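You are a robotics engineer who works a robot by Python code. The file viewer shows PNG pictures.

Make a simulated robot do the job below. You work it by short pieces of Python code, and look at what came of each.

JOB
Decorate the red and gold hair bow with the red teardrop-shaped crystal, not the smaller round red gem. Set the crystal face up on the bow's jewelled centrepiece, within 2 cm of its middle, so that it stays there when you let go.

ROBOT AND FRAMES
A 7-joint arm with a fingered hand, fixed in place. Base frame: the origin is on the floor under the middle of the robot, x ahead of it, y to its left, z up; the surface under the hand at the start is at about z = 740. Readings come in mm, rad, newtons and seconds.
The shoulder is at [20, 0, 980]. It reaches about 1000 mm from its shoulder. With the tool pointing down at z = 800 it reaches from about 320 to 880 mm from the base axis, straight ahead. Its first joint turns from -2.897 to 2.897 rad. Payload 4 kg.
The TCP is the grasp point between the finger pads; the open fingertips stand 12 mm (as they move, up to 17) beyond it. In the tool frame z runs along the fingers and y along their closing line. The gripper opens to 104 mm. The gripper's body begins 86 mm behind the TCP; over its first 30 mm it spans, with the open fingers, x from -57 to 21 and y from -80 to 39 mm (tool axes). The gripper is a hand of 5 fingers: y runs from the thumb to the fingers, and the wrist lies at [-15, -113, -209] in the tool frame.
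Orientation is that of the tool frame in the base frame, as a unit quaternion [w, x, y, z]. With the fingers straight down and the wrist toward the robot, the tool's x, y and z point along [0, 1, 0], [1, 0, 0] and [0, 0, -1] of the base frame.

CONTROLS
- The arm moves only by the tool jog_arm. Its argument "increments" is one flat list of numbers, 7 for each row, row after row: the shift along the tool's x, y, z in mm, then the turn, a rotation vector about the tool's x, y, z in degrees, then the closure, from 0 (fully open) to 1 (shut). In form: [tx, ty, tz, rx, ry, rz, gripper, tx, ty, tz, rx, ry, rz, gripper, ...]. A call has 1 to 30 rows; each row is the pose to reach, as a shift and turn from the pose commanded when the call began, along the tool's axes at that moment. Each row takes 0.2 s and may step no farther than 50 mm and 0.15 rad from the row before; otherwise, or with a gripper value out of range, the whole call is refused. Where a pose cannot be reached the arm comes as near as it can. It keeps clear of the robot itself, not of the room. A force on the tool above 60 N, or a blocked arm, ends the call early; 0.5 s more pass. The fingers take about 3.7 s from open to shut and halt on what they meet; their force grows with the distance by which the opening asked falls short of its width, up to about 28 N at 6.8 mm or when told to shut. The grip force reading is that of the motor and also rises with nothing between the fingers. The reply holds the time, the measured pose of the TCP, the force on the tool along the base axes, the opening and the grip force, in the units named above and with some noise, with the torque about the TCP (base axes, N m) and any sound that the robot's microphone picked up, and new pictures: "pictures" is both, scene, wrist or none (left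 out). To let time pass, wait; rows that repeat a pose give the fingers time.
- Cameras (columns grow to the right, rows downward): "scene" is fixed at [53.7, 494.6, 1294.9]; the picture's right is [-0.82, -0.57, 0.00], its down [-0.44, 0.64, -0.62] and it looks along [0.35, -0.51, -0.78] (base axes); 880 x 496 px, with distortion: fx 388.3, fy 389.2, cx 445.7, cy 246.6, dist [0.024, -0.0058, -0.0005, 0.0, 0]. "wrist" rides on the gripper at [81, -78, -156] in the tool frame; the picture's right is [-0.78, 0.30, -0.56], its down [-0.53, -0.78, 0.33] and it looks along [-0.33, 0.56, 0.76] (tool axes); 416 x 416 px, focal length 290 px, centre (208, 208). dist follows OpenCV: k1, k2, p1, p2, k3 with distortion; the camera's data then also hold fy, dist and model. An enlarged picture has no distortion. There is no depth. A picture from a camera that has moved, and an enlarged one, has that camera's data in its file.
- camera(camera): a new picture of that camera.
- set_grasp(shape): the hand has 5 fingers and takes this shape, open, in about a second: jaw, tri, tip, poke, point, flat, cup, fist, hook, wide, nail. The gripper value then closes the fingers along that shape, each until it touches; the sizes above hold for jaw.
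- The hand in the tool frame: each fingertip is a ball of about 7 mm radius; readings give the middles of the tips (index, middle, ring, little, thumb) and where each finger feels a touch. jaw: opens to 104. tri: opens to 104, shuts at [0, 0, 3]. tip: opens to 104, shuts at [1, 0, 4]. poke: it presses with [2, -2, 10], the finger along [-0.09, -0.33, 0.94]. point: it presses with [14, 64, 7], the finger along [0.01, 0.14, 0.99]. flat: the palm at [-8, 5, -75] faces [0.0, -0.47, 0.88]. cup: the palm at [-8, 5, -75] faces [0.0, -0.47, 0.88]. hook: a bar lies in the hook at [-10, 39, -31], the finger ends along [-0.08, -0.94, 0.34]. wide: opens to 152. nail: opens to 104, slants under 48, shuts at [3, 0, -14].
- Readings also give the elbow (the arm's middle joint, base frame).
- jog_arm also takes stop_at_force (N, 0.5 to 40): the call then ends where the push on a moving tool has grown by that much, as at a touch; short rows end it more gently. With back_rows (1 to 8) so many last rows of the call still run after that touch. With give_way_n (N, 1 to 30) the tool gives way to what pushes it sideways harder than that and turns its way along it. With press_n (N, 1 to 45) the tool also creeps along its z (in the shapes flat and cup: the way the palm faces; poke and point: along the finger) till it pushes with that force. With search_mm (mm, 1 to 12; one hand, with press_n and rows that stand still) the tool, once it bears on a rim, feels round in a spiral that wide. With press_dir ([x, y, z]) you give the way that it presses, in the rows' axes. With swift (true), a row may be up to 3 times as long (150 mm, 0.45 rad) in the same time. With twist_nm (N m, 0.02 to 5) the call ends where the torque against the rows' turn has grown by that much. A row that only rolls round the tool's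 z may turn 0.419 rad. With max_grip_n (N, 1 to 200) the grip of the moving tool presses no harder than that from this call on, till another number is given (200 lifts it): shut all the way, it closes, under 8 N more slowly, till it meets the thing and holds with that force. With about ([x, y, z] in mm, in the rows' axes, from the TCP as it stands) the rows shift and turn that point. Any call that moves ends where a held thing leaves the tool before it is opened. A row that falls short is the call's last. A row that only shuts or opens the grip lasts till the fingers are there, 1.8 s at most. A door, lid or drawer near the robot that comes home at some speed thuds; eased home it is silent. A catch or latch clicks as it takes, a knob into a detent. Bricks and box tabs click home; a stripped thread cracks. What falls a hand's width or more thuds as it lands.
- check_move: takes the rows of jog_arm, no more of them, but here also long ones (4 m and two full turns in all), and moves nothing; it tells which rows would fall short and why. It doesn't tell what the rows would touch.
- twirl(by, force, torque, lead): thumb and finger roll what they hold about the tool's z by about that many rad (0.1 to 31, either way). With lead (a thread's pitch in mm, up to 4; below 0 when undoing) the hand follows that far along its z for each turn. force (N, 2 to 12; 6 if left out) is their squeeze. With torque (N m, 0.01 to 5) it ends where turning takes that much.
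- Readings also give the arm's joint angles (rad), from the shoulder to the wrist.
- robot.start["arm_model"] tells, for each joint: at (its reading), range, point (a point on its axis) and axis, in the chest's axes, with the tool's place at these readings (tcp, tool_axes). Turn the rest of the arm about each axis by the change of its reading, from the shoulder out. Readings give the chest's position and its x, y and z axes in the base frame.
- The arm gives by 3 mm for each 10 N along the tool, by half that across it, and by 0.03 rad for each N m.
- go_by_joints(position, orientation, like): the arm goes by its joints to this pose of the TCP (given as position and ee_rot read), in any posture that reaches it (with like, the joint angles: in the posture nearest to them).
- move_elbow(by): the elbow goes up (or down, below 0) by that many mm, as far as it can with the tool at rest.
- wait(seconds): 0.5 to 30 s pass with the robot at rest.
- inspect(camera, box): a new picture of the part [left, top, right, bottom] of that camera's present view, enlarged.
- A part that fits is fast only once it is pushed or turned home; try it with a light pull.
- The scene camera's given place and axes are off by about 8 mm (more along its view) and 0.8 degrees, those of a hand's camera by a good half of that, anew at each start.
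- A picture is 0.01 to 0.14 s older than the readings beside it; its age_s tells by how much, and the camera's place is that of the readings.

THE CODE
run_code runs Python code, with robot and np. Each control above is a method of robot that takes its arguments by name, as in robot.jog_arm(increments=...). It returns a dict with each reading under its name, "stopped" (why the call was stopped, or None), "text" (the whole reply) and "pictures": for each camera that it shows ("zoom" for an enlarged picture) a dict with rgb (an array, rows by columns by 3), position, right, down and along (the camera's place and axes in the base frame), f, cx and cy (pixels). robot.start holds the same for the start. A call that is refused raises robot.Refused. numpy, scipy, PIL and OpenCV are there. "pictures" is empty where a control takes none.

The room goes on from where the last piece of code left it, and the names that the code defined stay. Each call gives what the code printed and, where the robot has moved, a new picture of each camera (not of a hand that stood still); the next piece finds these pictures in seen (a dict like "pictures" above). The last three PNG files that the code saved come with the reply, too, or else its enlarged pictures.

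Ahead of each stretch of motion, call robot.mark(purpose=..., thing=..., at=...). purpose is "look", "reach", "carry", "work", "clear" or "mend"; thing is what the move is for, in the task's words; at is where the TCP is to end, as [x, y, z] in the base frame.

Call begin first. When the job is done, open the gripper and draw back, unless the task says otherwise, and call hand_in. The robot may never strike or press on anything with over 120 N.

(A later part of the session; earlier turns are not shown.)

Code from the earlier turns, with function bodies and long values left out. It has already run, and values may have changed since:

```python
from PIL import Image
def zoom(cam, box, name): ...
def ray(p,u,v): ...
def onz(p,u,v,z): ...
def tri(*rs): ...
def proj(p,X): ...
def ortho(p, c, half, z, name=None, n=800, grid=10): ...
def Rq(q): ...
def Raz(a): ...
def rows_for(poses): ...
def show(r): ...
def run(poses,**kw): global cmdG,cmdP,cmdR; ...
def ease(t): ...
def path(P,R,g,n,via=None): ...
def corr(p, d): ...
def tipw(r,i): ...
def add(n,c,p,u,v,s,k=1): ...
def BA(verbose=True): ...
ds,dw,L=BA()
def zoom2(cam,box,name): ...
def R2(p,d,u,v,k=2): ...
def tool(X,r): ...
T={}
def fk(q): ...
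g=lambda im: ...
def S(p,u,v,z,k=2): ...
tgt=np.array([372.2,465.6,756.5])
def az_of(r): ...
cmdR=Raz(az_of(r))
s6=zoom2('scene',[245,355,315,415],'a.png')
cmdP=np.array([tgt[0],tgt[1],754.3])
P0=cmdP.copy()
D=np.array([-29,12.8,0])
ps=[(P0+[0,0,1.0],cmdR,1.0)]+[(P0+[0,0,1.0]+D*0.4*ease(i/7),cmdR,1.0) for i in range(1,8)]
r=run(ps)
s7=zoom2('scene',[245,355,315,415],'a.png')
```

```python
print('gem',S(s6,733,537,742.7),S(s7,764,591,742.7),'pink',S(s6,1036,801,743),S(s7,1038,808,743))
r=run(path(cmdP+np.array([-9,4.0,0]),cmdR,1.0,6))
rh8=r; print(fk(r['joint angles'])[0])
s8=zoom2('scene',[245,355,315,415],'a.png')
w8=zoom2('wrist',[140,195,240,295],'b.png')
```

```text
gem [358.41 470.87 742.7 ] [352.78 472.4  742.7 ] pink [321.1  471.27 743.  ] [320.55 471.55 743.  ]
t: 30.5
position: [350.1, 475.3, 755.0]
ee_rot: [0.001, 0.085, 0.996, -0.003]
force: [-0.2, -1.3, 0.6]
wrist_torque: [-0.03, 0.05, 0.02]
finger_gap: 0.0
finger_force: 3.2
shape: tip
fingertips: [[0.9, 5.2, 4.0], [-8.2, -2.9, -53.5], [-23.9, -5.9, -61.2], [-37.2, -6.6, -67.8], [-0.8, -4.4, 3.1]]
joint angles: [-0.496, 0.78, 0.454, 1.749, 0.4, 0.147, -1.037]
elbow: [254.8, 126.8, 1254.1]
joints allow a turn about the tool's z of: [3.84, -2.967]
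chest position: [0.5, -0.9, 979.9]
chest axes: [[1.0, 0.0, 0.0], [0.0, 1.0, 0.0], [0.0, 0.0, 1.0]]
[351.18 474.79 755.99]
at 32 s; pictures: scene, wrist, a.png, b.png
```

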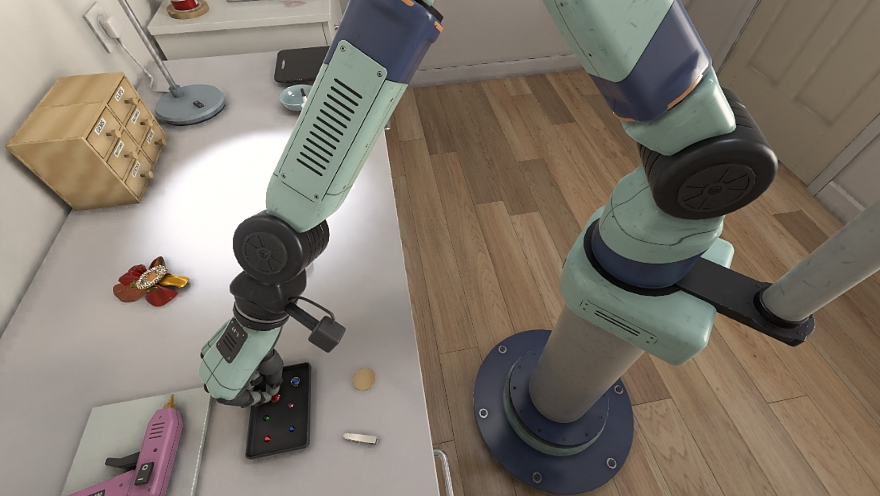

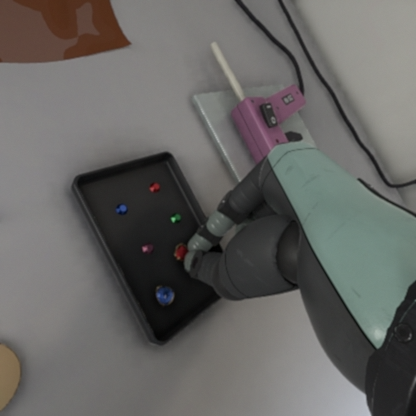

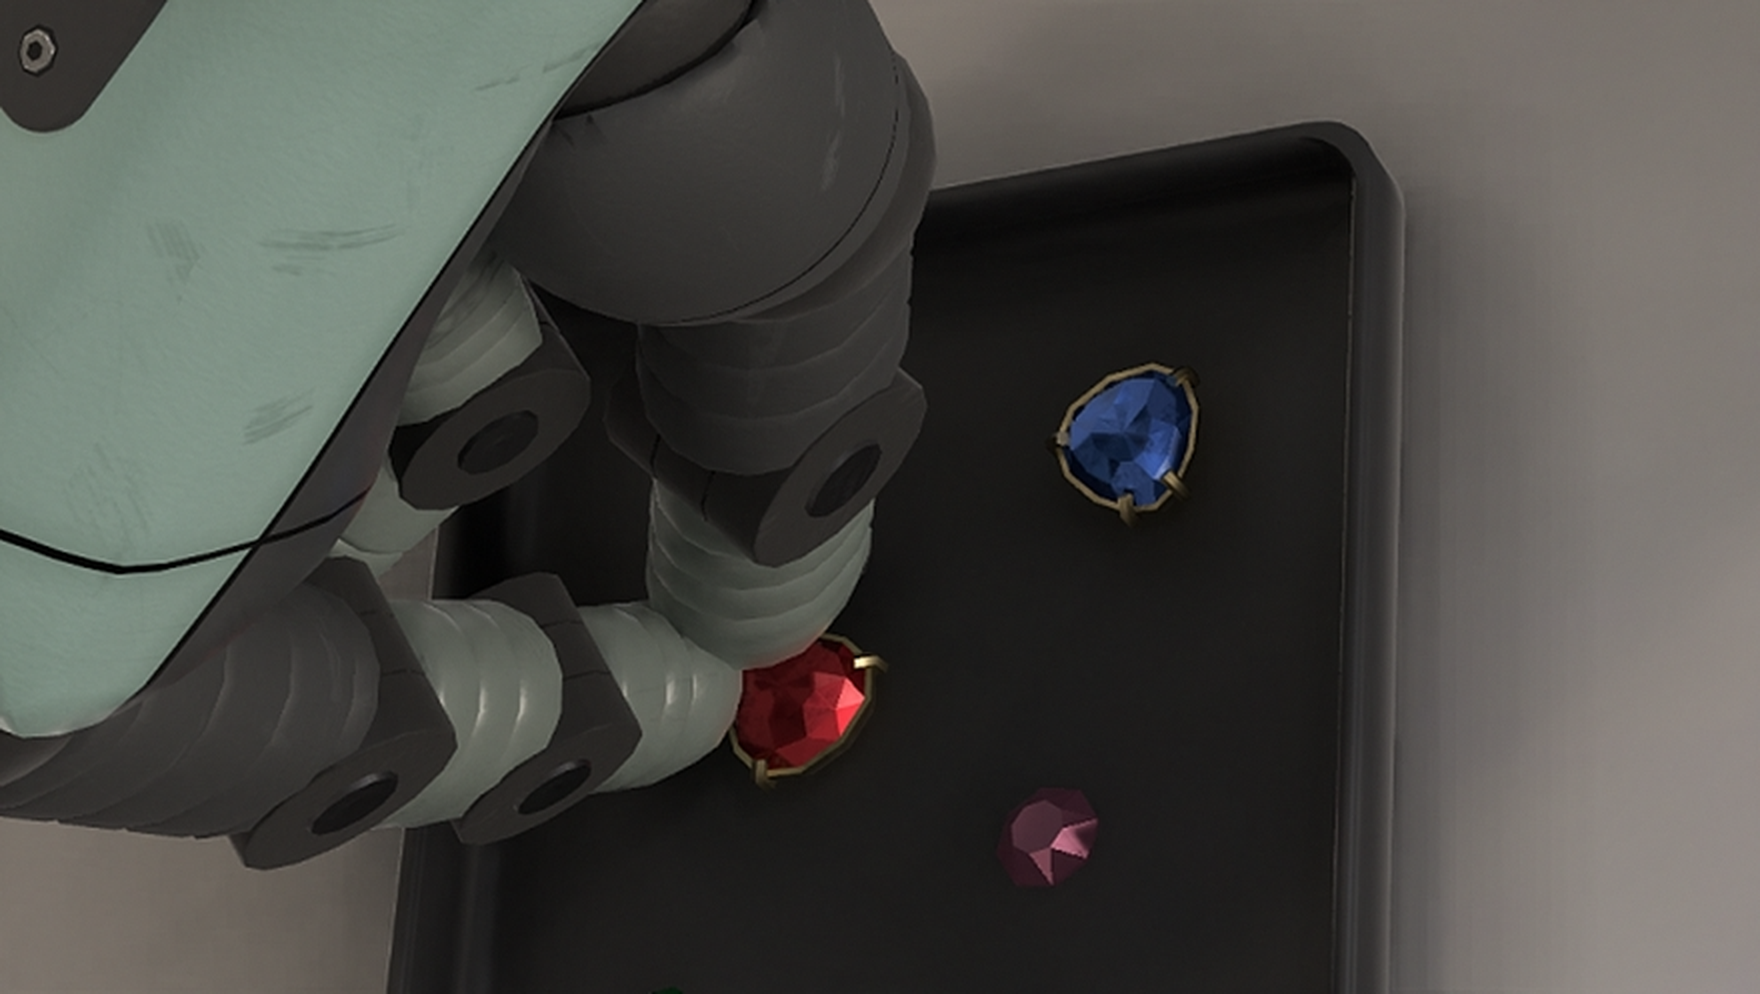

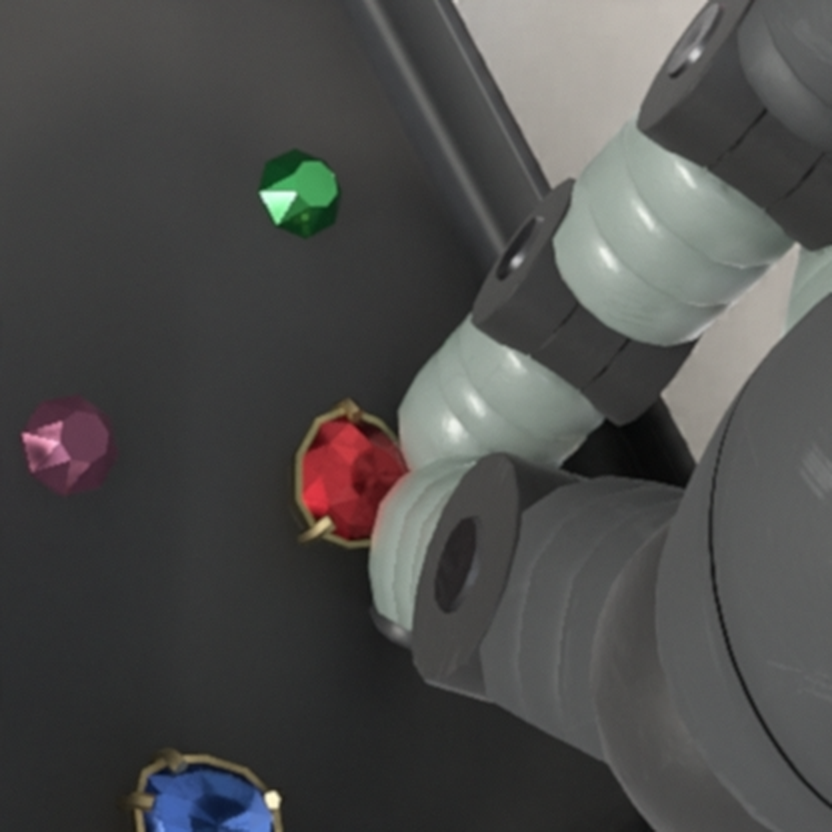

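```python
print('gem',S(s8,800,703,742.7),'pink',S(s8,1037,822,743))
robot.mark(purpose='work',thing='red teardrop-shaped crystal (push it to the middle of the tray, where the nails have room)',at=[337.5,482.3,755.5])
r=run(path(cmdP+np.array([-13.6,7.4,0.1]),Raz(90),1.0,8))
rh9=r; print(fk(r['joint angles'])[0],cmdP)
s9=zoom2('scene',[240,360,325,445],'a.png')
w9=zoom2('wrist',[120,180,240,300],'b.png')
zt4=robot.inspect(camera='scene',box=[230,350,340,465])['pictures']['zoom']
a=ortho(corr(zt4,ds),(330,480),75,748.5,grid=10,n=900); b=ortho(corr(zt4,ds),(330,480),75,742,grid=10,n=900)
Image.fromarray(g(np.hstack([a,b]))).save('o1.png')
```

```text
gem [343.21 476.82 742.7 ] pink [319.78 472.35 743.  ]
t: 33.8
position: [336.8, 483.7, 755.5]
ee_rot: [0.001, 0.0, 1.0, -0.002]
force: [-0.2, 0.2, 0.6]
wrist_torque: [0.0, -0.01, 0.0]
finger_gap: 0.0
finger_force: 2.9
shape: tip
fingertips: [[0.9, 5.2, 4.0], [-8.2, -2.9, -53.5], [-23.9, -5.9, -61.2], [-37.2, -6.6, -67.8], [-0.8, -4.4, 3.1]]
joint angles: [-0.443, 0.822, 0.538, 1.714, 0.332, 0.232, -1.141]
elbow: [273.4, 116.8, 1238.5]
joints allow a turn about the tool's z of: [4.014, -2.793]
chest position: [0.5, -0.9, 979.9]
chest axes: [[1.0, 0.0, 0.0], [0.0, 1.0, 0.0], [0.0, 0.0, 1.0]]
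[337.79 482.89 755.74] [338.   482.12 755.4 ]
at 34 s; pictures: scene, wrist, a.png, b.png, o1.png
```

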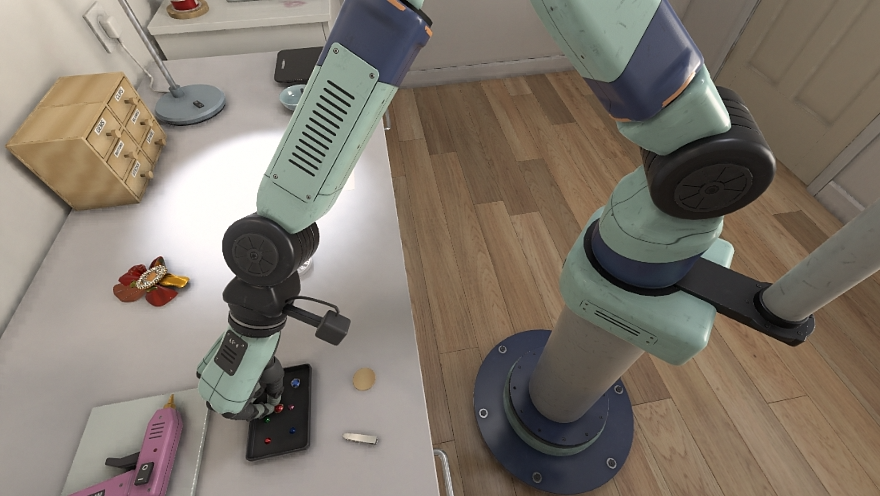

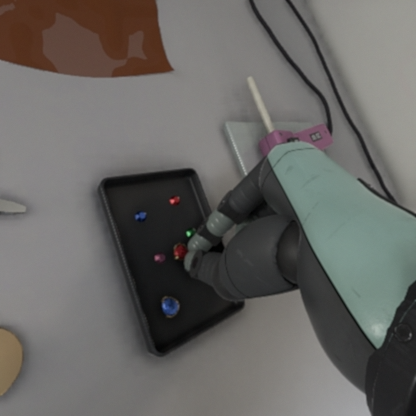

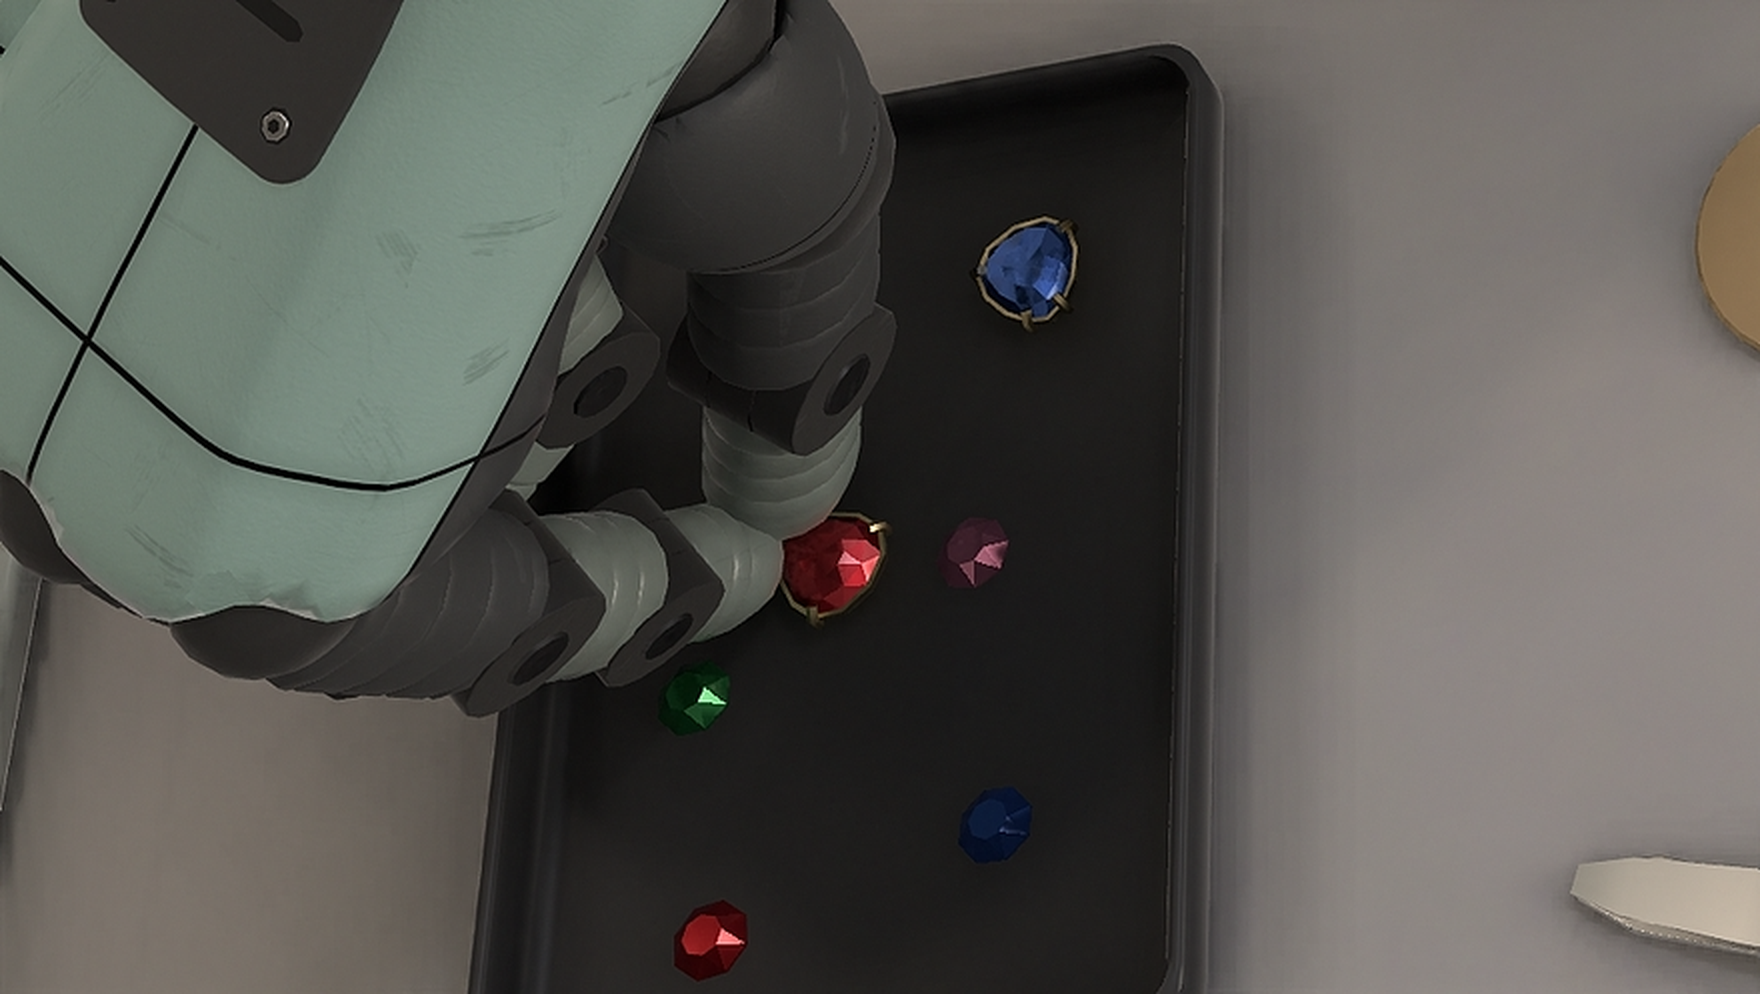

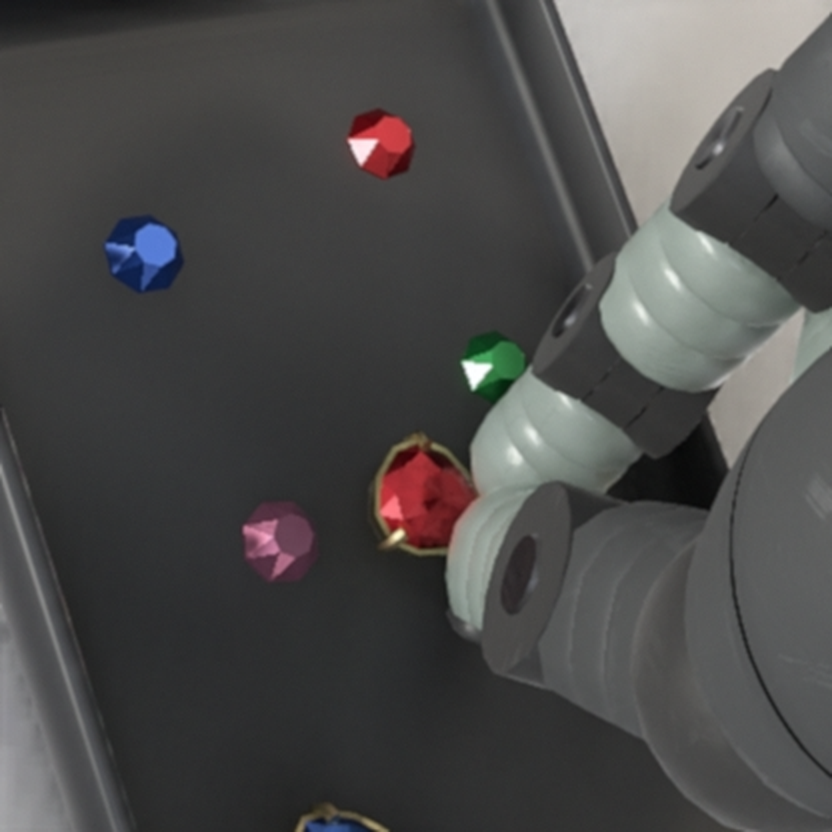

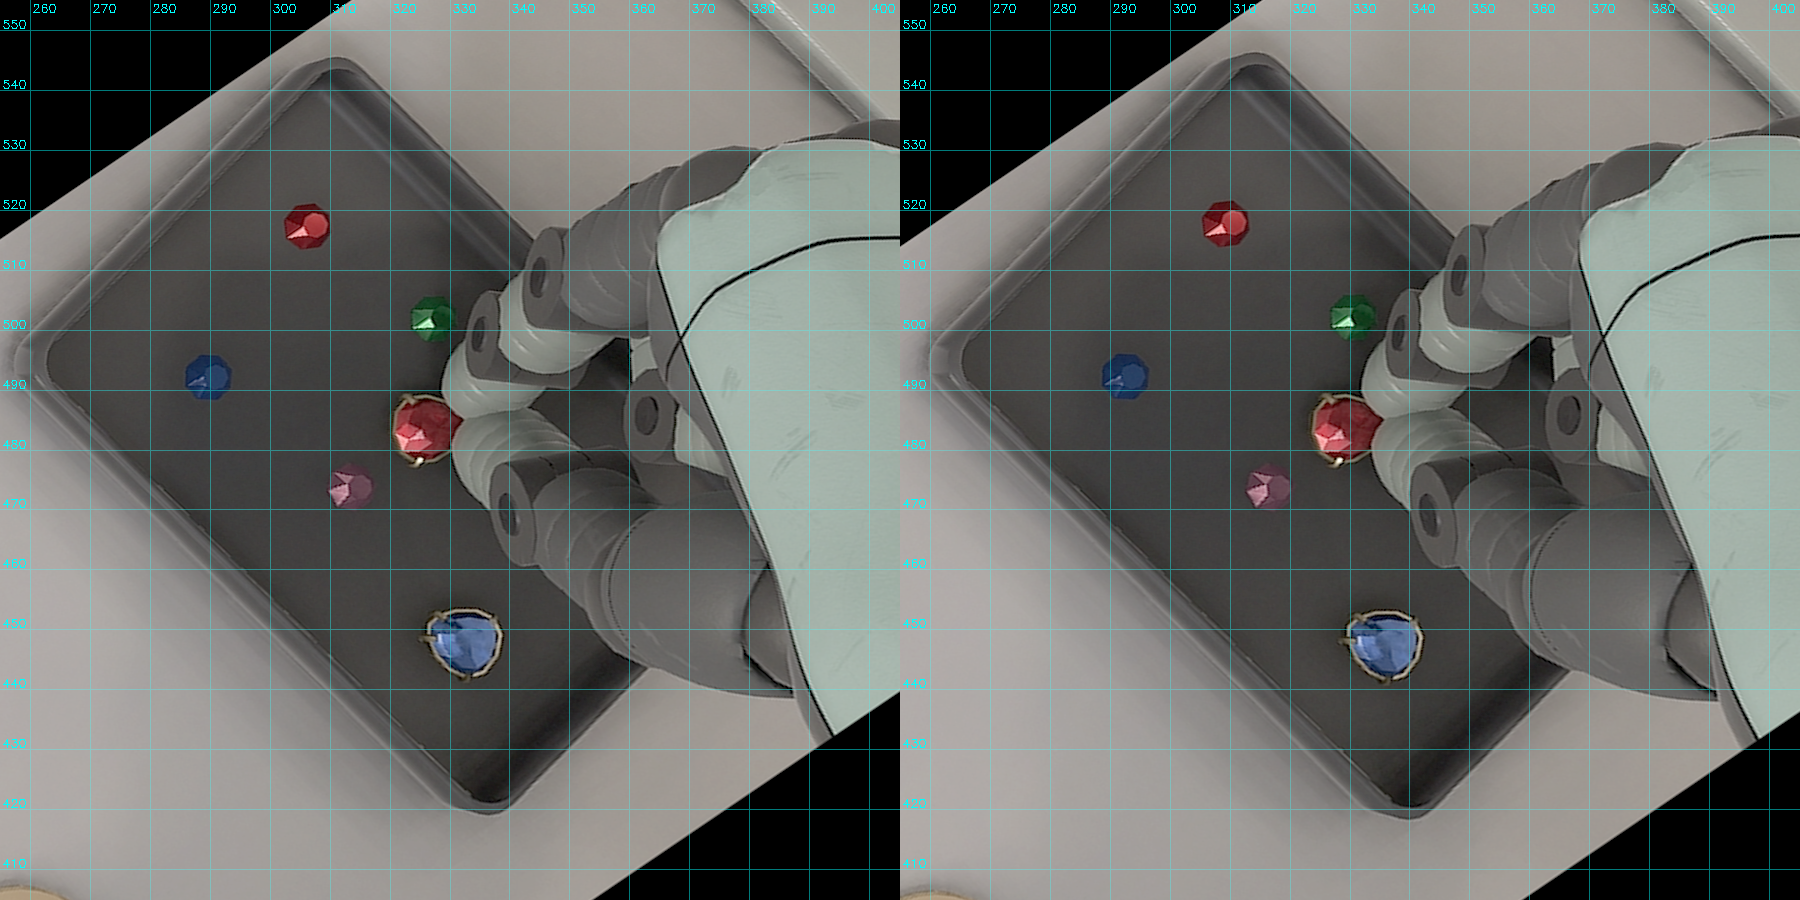

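```python
robot.mark(purpose='reach',thing='red teardrop-shaped crystal',at=[331,485,737])
ps=path((332.1,484.3,773),Raz(145),1.0,12,via=[cmdP+[1,0,14]])
print(robot.check_move(increments=rows_for(ps+[((332.1,484.3,735),Raz(145),1.0)]))['text'])
r=run(ps)
if not r['stopped']:
    robot.set_grasp(shape='nail'); cmdG=0.0
    ps=[(cmdP+[0,0,-3*ease(i/12)],cmdR,0.79*i/14) for i in range(1,13)]
    ps+=[(cmdP+[0,0,-3-24*ease(i/8)],cmdR,min(0.79,0.79*(12+i)/14)) for i in range(1,9)]
    r=run(ps,stop_at_force=3)
rh10=r; print(fk(r['joint angles'])[0],cmdP)
s10=zoom2('scene',[240,370,315,445],'a.png')
w10=zoom2('wrist',[150,200,250,300],'b.png')
```

```text
every row is in reach
fingertips at the last pose, as now bent (base frame): [[326.0, 488.0, 731.0], [339.0, 491.0, 788.0], [350.0, 502.0, 796.0], [358.0, 512.0, 802.0], [336.0, 483.0, 732.0]]
t: 36.8
position: [330.9, 484.8, 772.1]
ee_rot: [0.0, -0.461, 0.888, 0.0]
force: [-0.4, 0.4, 0.2]
wrist_torque: [0.0, -0.03, 0.0]
finger_gap: 0.0
finger_force: 2.5
shape: tip
fingertips: [[2.1, 5.9, 3.7], [-8.2, -2.9, -53.5], [-23.9, -5.9, -61.2], [-36.2, -7.8, -66.8], [-0.4, -6.8, 2.2]]
joint angles: [-0.38, 1.04, 0.737, 1.333, 0.024, 0.995, -1.703]
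elbow: [326.1, 122.0, 1172.0]
joints allow a turn about the tool's z of: [4.887, -1.92]
chest position: [0.5, -0.9, 979.9]
chest axes: [[1.0, 0.0, 0.0], [0.0, 1.0, 0.0], [0.0, 0.0, 1.0]]
t: 48.1
position: [331.4, 484.8, 746.1]
ee_rot: [0.0, -0.461, 0.887, 0.0]
force: [0.4, -0.8, -0.3]
wrist_torque: [0.04, 0.01, 0.01]
finger_gap: 22.2
finger_force: 0.1
shape: nail
fingertips: [[2.0, 17.5, -13.8], [-8.5, -4.3, -47.7], [-24.9, -8.3, -54.6], [-36.1, -7.9, -61.9], [2.0, -19.5, -15.1]]
joint angles: [-0.396, 1.077, 0.707, 1.33, 0.033, 0.963, -1.737]
elbow: [328.7, 129.1, 1160.6]
joints allow a turn about the tool's z of: [4.887, -1.92]
chest position: [0.5, -0.9, 979.9]
chest axes: [[1.0, 0.0, 0.0], [0.0, 1.0, 0.0], [0.0, 0.0, 1.0]]
[332.19 484.15 746.43] [332.1 484.3 746. ]
at 48 s; pictures: scene, wrist, a.png, b.png
```

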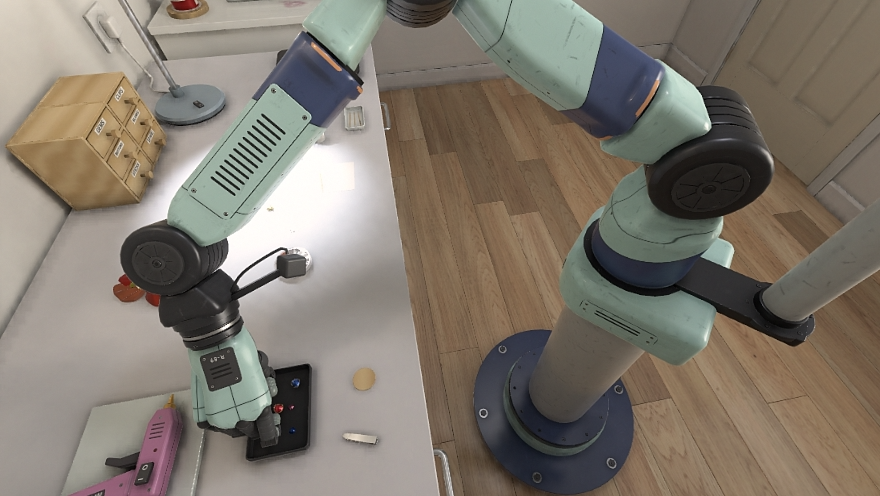

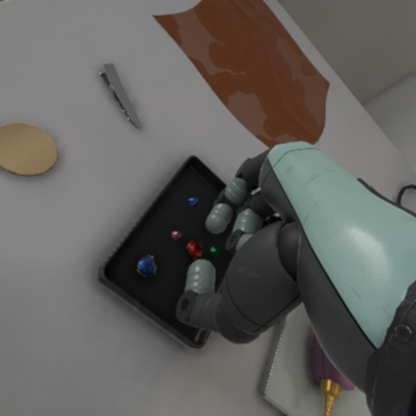

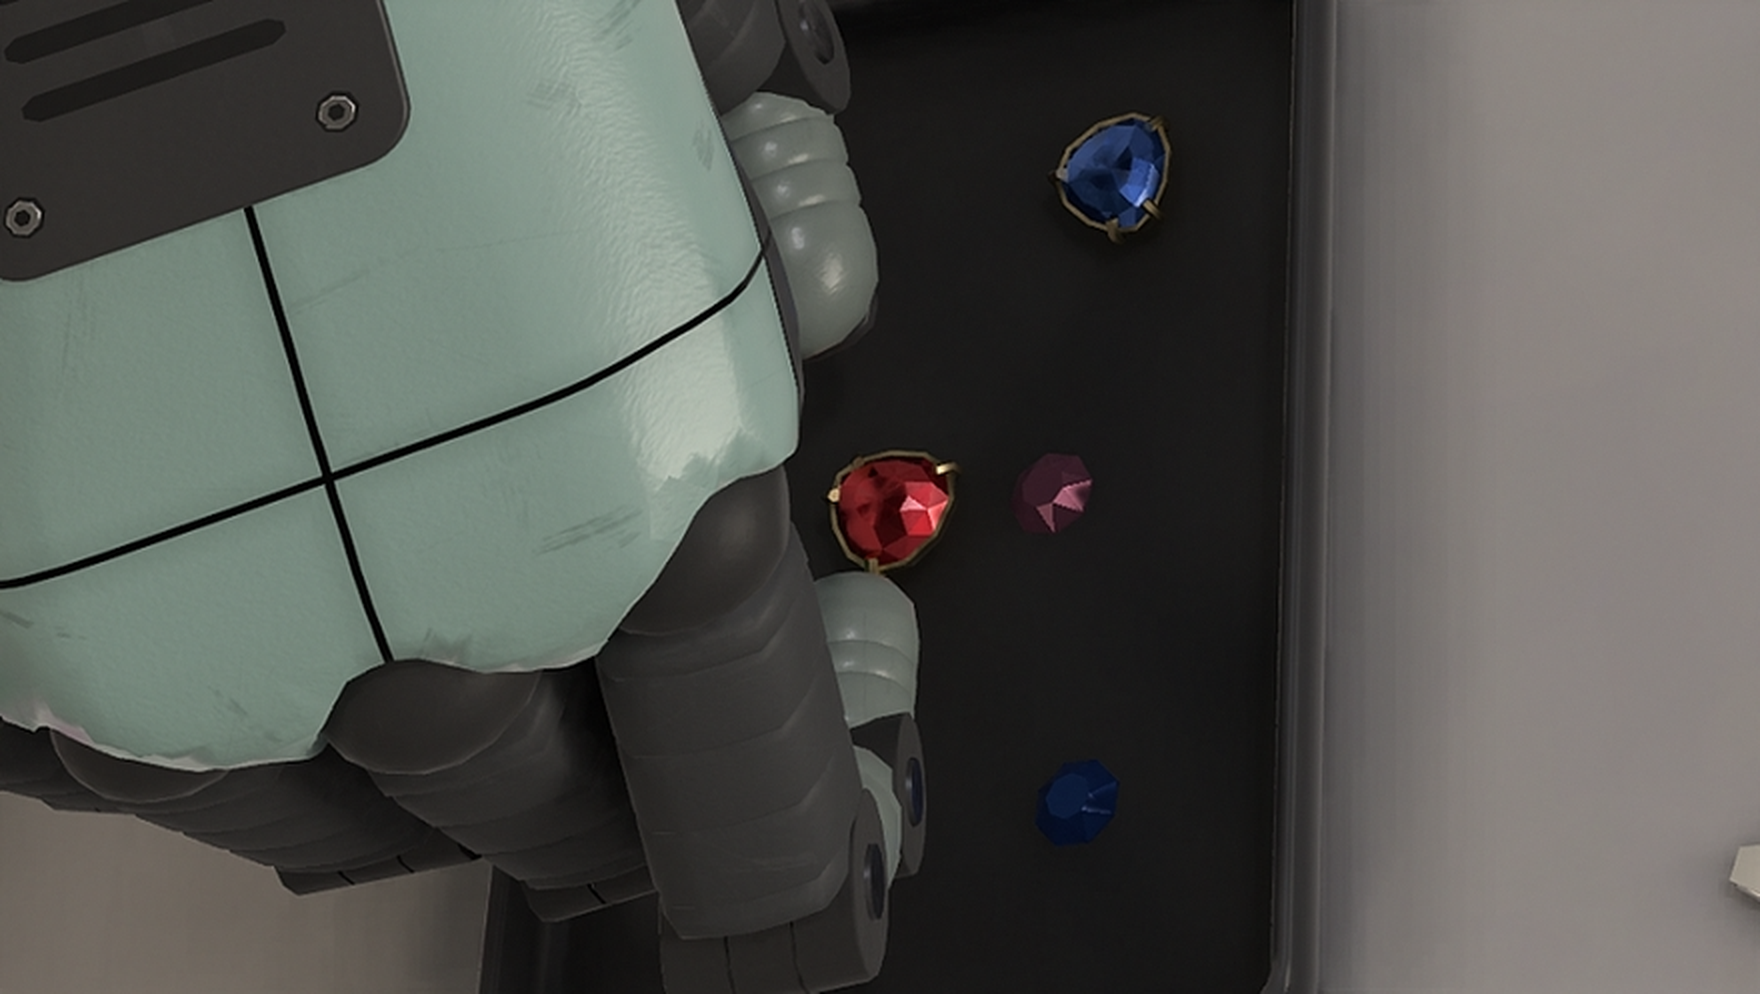

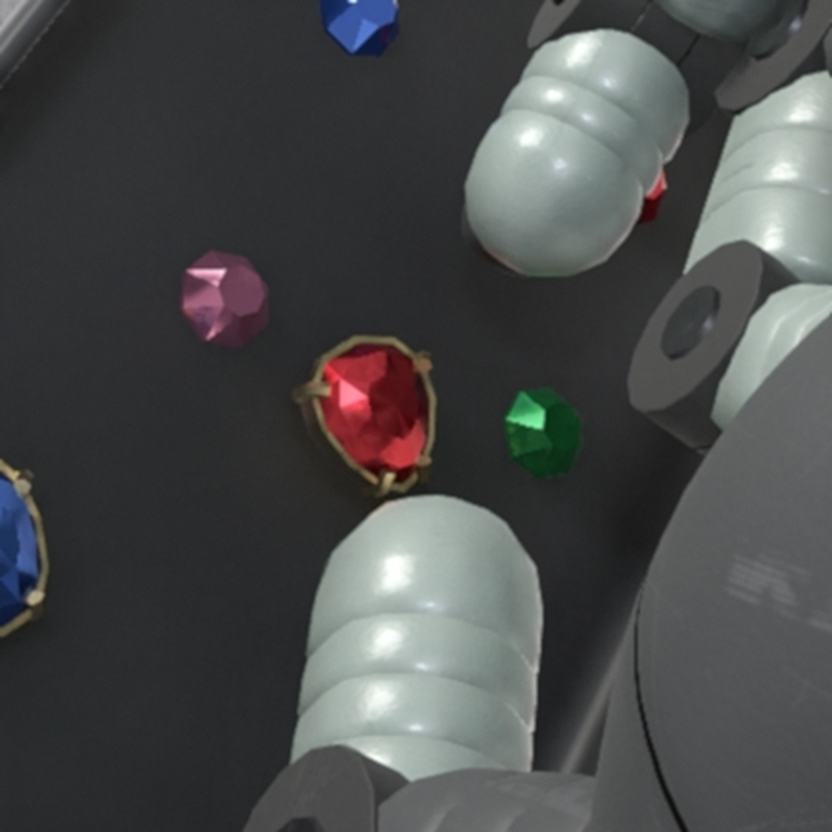

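```python
for n,a,b in [('itip',R2(s10,ds,847,643),R2(w10,dw,554,189)),('iDIP',R2(s10,ds,915,793),R2(w10,dw,566,-20)),('ttip',R2(s10,ds,795,278),R2(w10,dw,431,604)),('tIP',R2(s10,ds,818,28),R2(w10,dw,282,865)),
              ('gem',R2(s10,ds,893,509),R2(w10,dw,376,408)),('prong',R2(s10,ds,834,495),R2(w10,dw,423,463)),('prong3',R2(s10,ds,943,469),R2(w10,dw,322,388)),('pink',R2(s10,ds,1046,483),R2(w10,dw,244,297))]:
    X,e=tri(a,b); T[n]=X; print(n,X,tool(X,rh10),e[0])
print('red small',tool(np.array([310,517.8,741]),rh10))
sg=robot.inspect(camera='scene',box=[262,395,297,423])['pictures']['zoom']
a=ortho(corr(sg,ds),(329,483.5),15,742.7,grid=5,n=600); b=ortho(corr(w10,dw),(329,483.5),15,742.7,grid=5,n=600)
Image.fromarray(np.hstack([a,b])).save('o1.png')
```

```text
itip [313.88 493.88 758.07] [  2.64  19.56 -11.97] 0.9392070440113757
iDIP [296.82 498.9  759.98] [  8.33  36.4  -13.88] 1.372845406883487
ttip [344.49 473.47 759.41] [  1.75 -17.22 -13.31] 1.0704802365610735
tIP [359.43 455.18 764.35] [  8.13 -39.96 -18.25] 1.367243474053876
gem [327.34 483.01 743.07] [3.79 2.29 3.03] 1.0268057661686405
prong [332.48 485.43 744.59] [-1.13 -0.53  1.51] 1.062554863818388
prong3 [325.49 477.51 744.42] [9.36 0.64 1.68] 1.0756061857956078
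pink [317.03 472.78 742.65] [18.1   4.86  3.45] 0.7373691169105766
red small [-14.71  36.48   5.1 ]
at 48 s; pictures: o1.png
```

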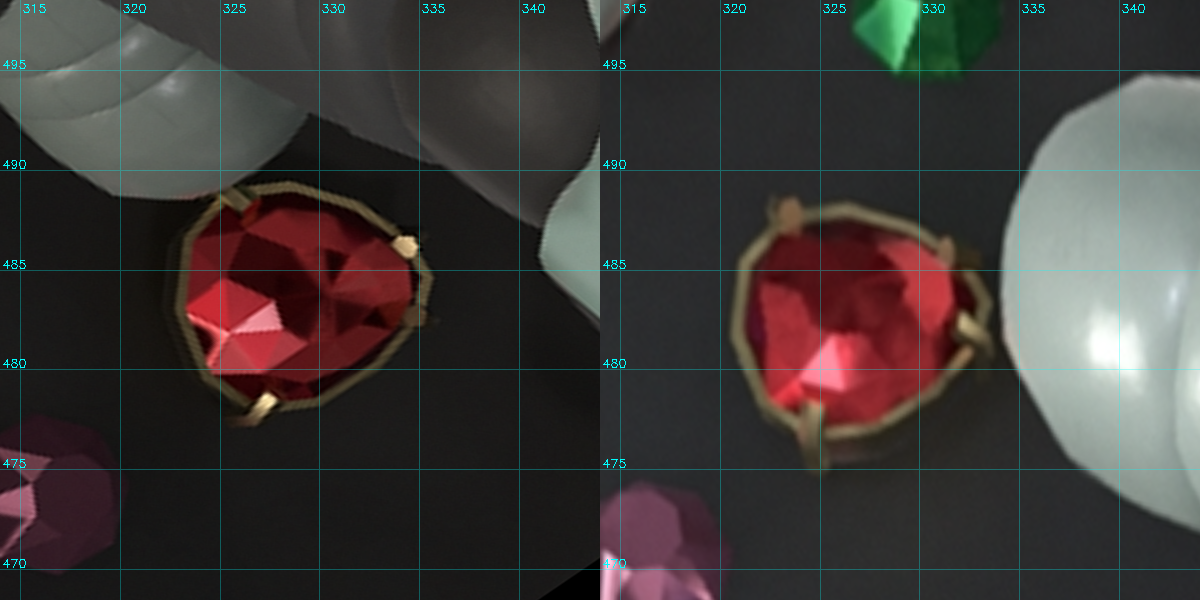

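```python
tgt=cmdP+cmdR@np.array([1.3,1.0,0])
ps=[]
zs=[745,743,741,739.5,738.4]+list(np.arange(737.6,732.5,-0.65))
for i,z in enumerate(zs):
    s=min(1,(i+1)/3); P=cmdP+(tgt-cmdP)*s; P[2]=z; ps.append((P,cmdR,0.79))
r=run(ps,stop_at_force=2.0)
rh11=r; print(tgt,fk(r['joint angles'])[0])
s11=zoom2('scene',[240,370,315,445],'a.png')
w11=zoom2('wrist',[150,200,250,300],'b.png')
```

```text
t: 51.5
position: [328.9, 484.3, 734.9]
ee_rot: [0.0, -0.461, 0.887, 0.0]
force: [-0.8, 0.5, 1.6]
wrist_torque: [0.0, 0.04, -0.03]
finger_gap: 22.1
finger_force: 0.0
shape: nail
fingertips: [[1.9, 18.2, -13.8], [-8.5, -4.3, -47.7], [-24.9, -8.3, -54.6], [-36.1, -7.9, -61.9], [2.0, -19.5, -15.1]]
touch: [[6.1, 13.5, -6.6], -, -, -, -]
joint angles: [-0.398, 1.096, 0.703, 1.333, 0.028, 0.946, -1.742]
elbow: [329.9, 132.4, 1152.8]
joints allow a turn about the tool's z of: [1.745, -1.92]
chest position: [0.5, -0.9, 979.9]
chest axes: [[1.0, 0.0, 0.0], [0.0, 1.0, 0.0], [0.0, 0.0, 1.0]]
stopped in row 13: the force on the tool changed by as much as was asked; the commanded pose now lies on the row's line, as far along as the tool got
[330.54 483.81 746.  ] [330.38 483.46 734.61]
at 51 s; pictures: scene, wrist, a.png, b.png
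```

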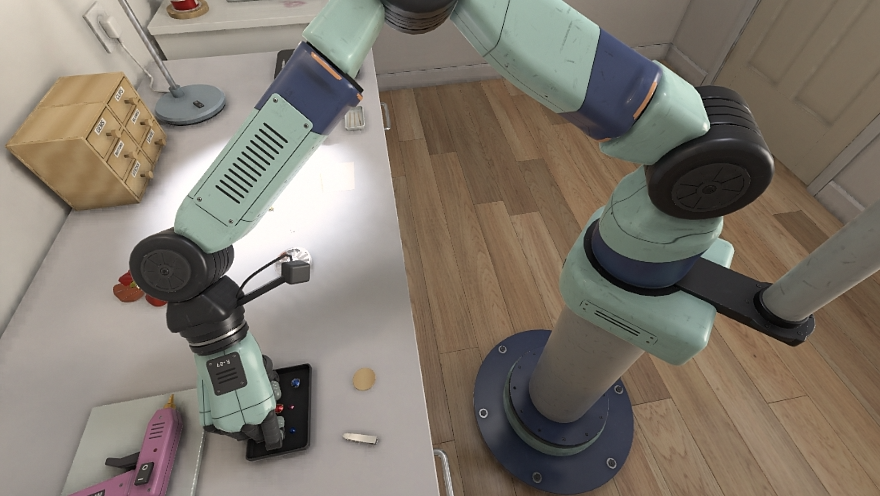

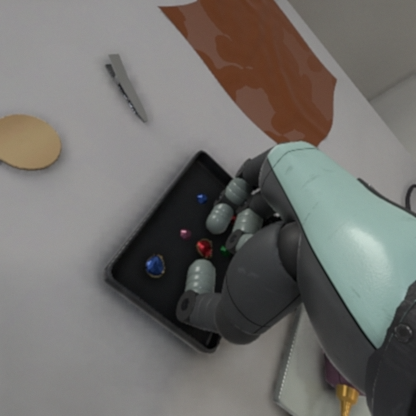

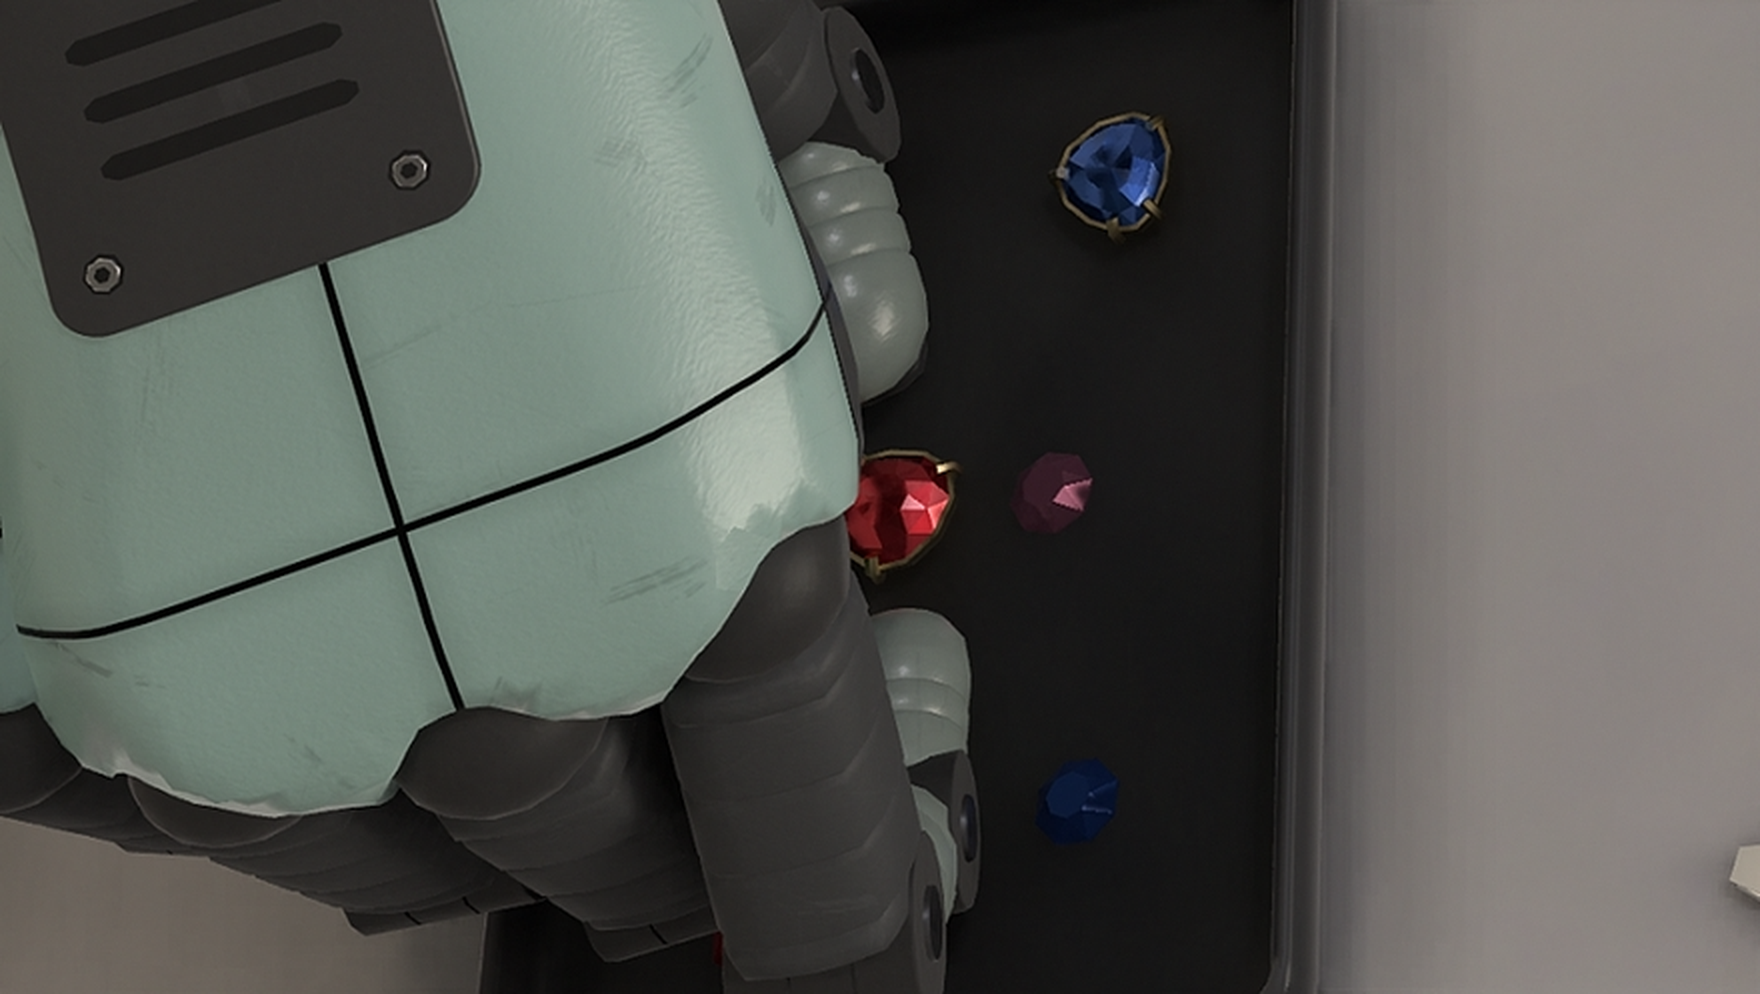

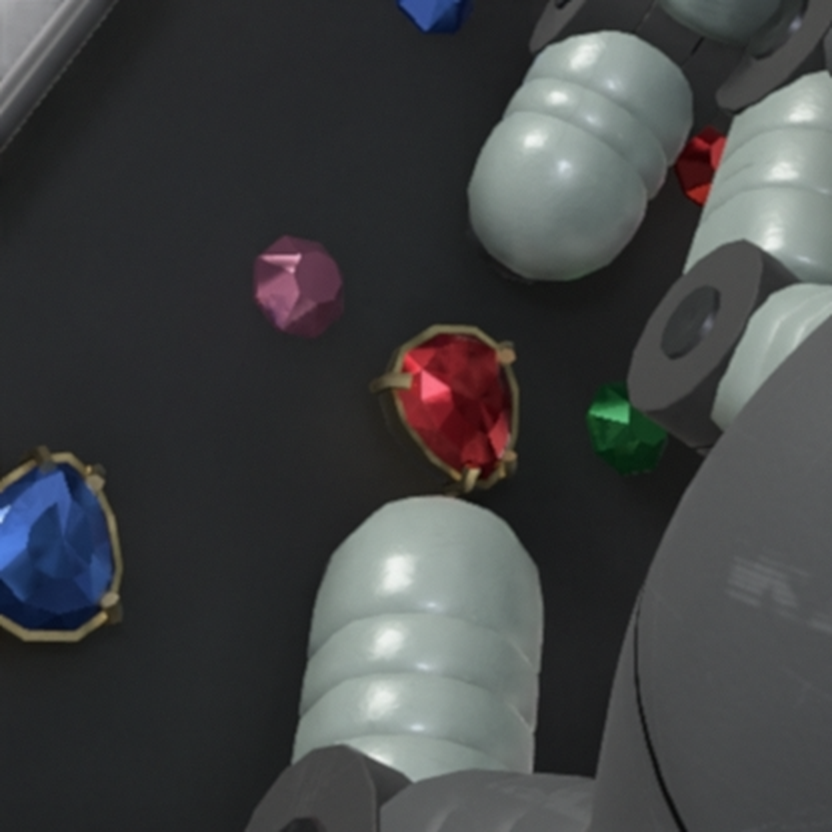

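```python
cmdP=np.array([tgt[0],tgt[1],734.4])
r=run([(cmdP,cmdR,0.79)]*3+[(cmdP,cmdR,1.0)]*3,press_n=3.0,max_grip_n=5)
rh12=r; print(fk(r['joint angles'])[0])
s12=zoom2('scene',[240,370,315,445],'a.png')
w12=zoom2('wrist',[170,210,240,280],'b.png')
```

```text
t: 53.9
position: [329.0, 484.4, 735.2]
ee_rot: [0.0, -0.461, 0.887, 0.0]
force: [-0.1, -0.2, 3.3]
mean force: [-0.27, 0.06, 2.92]
wrist_torque: [-0.02, -0.01, 0.03]
finger_gap: 6.6
finger_force: 5.1
shape: nail
fingertips: [[3.3, 8.6, -14.0], [-8.7, -4.2, -55.3], [-24.3, -7.1, -62.5], [-35.9, -7.1, -67.4], [3.0, -13.0, -16.4]]
touch: [[2.9, 3.8, -9.9], -, -, -, [2.3, -8.0, -10.2]]
joint angles: [-0.4, 1.094, 0.703, 1.333, 0.028, 0.946, -1.742]
elbow: [329.9, 132.4, 1152.8]
joints allow a turn about the tool's z of: [1.745, -1.92]
chest position: [0.5, -1.0, 979.9]
chest axes: [[1.0, 0.0, 0.0], [0.0, 1.0, 0.0001], [0.0, -0.0001, 1.0]]
[329.86 484.27 735.56]
at 54 s; pictures: scene, wrist, a.png, b.png
```

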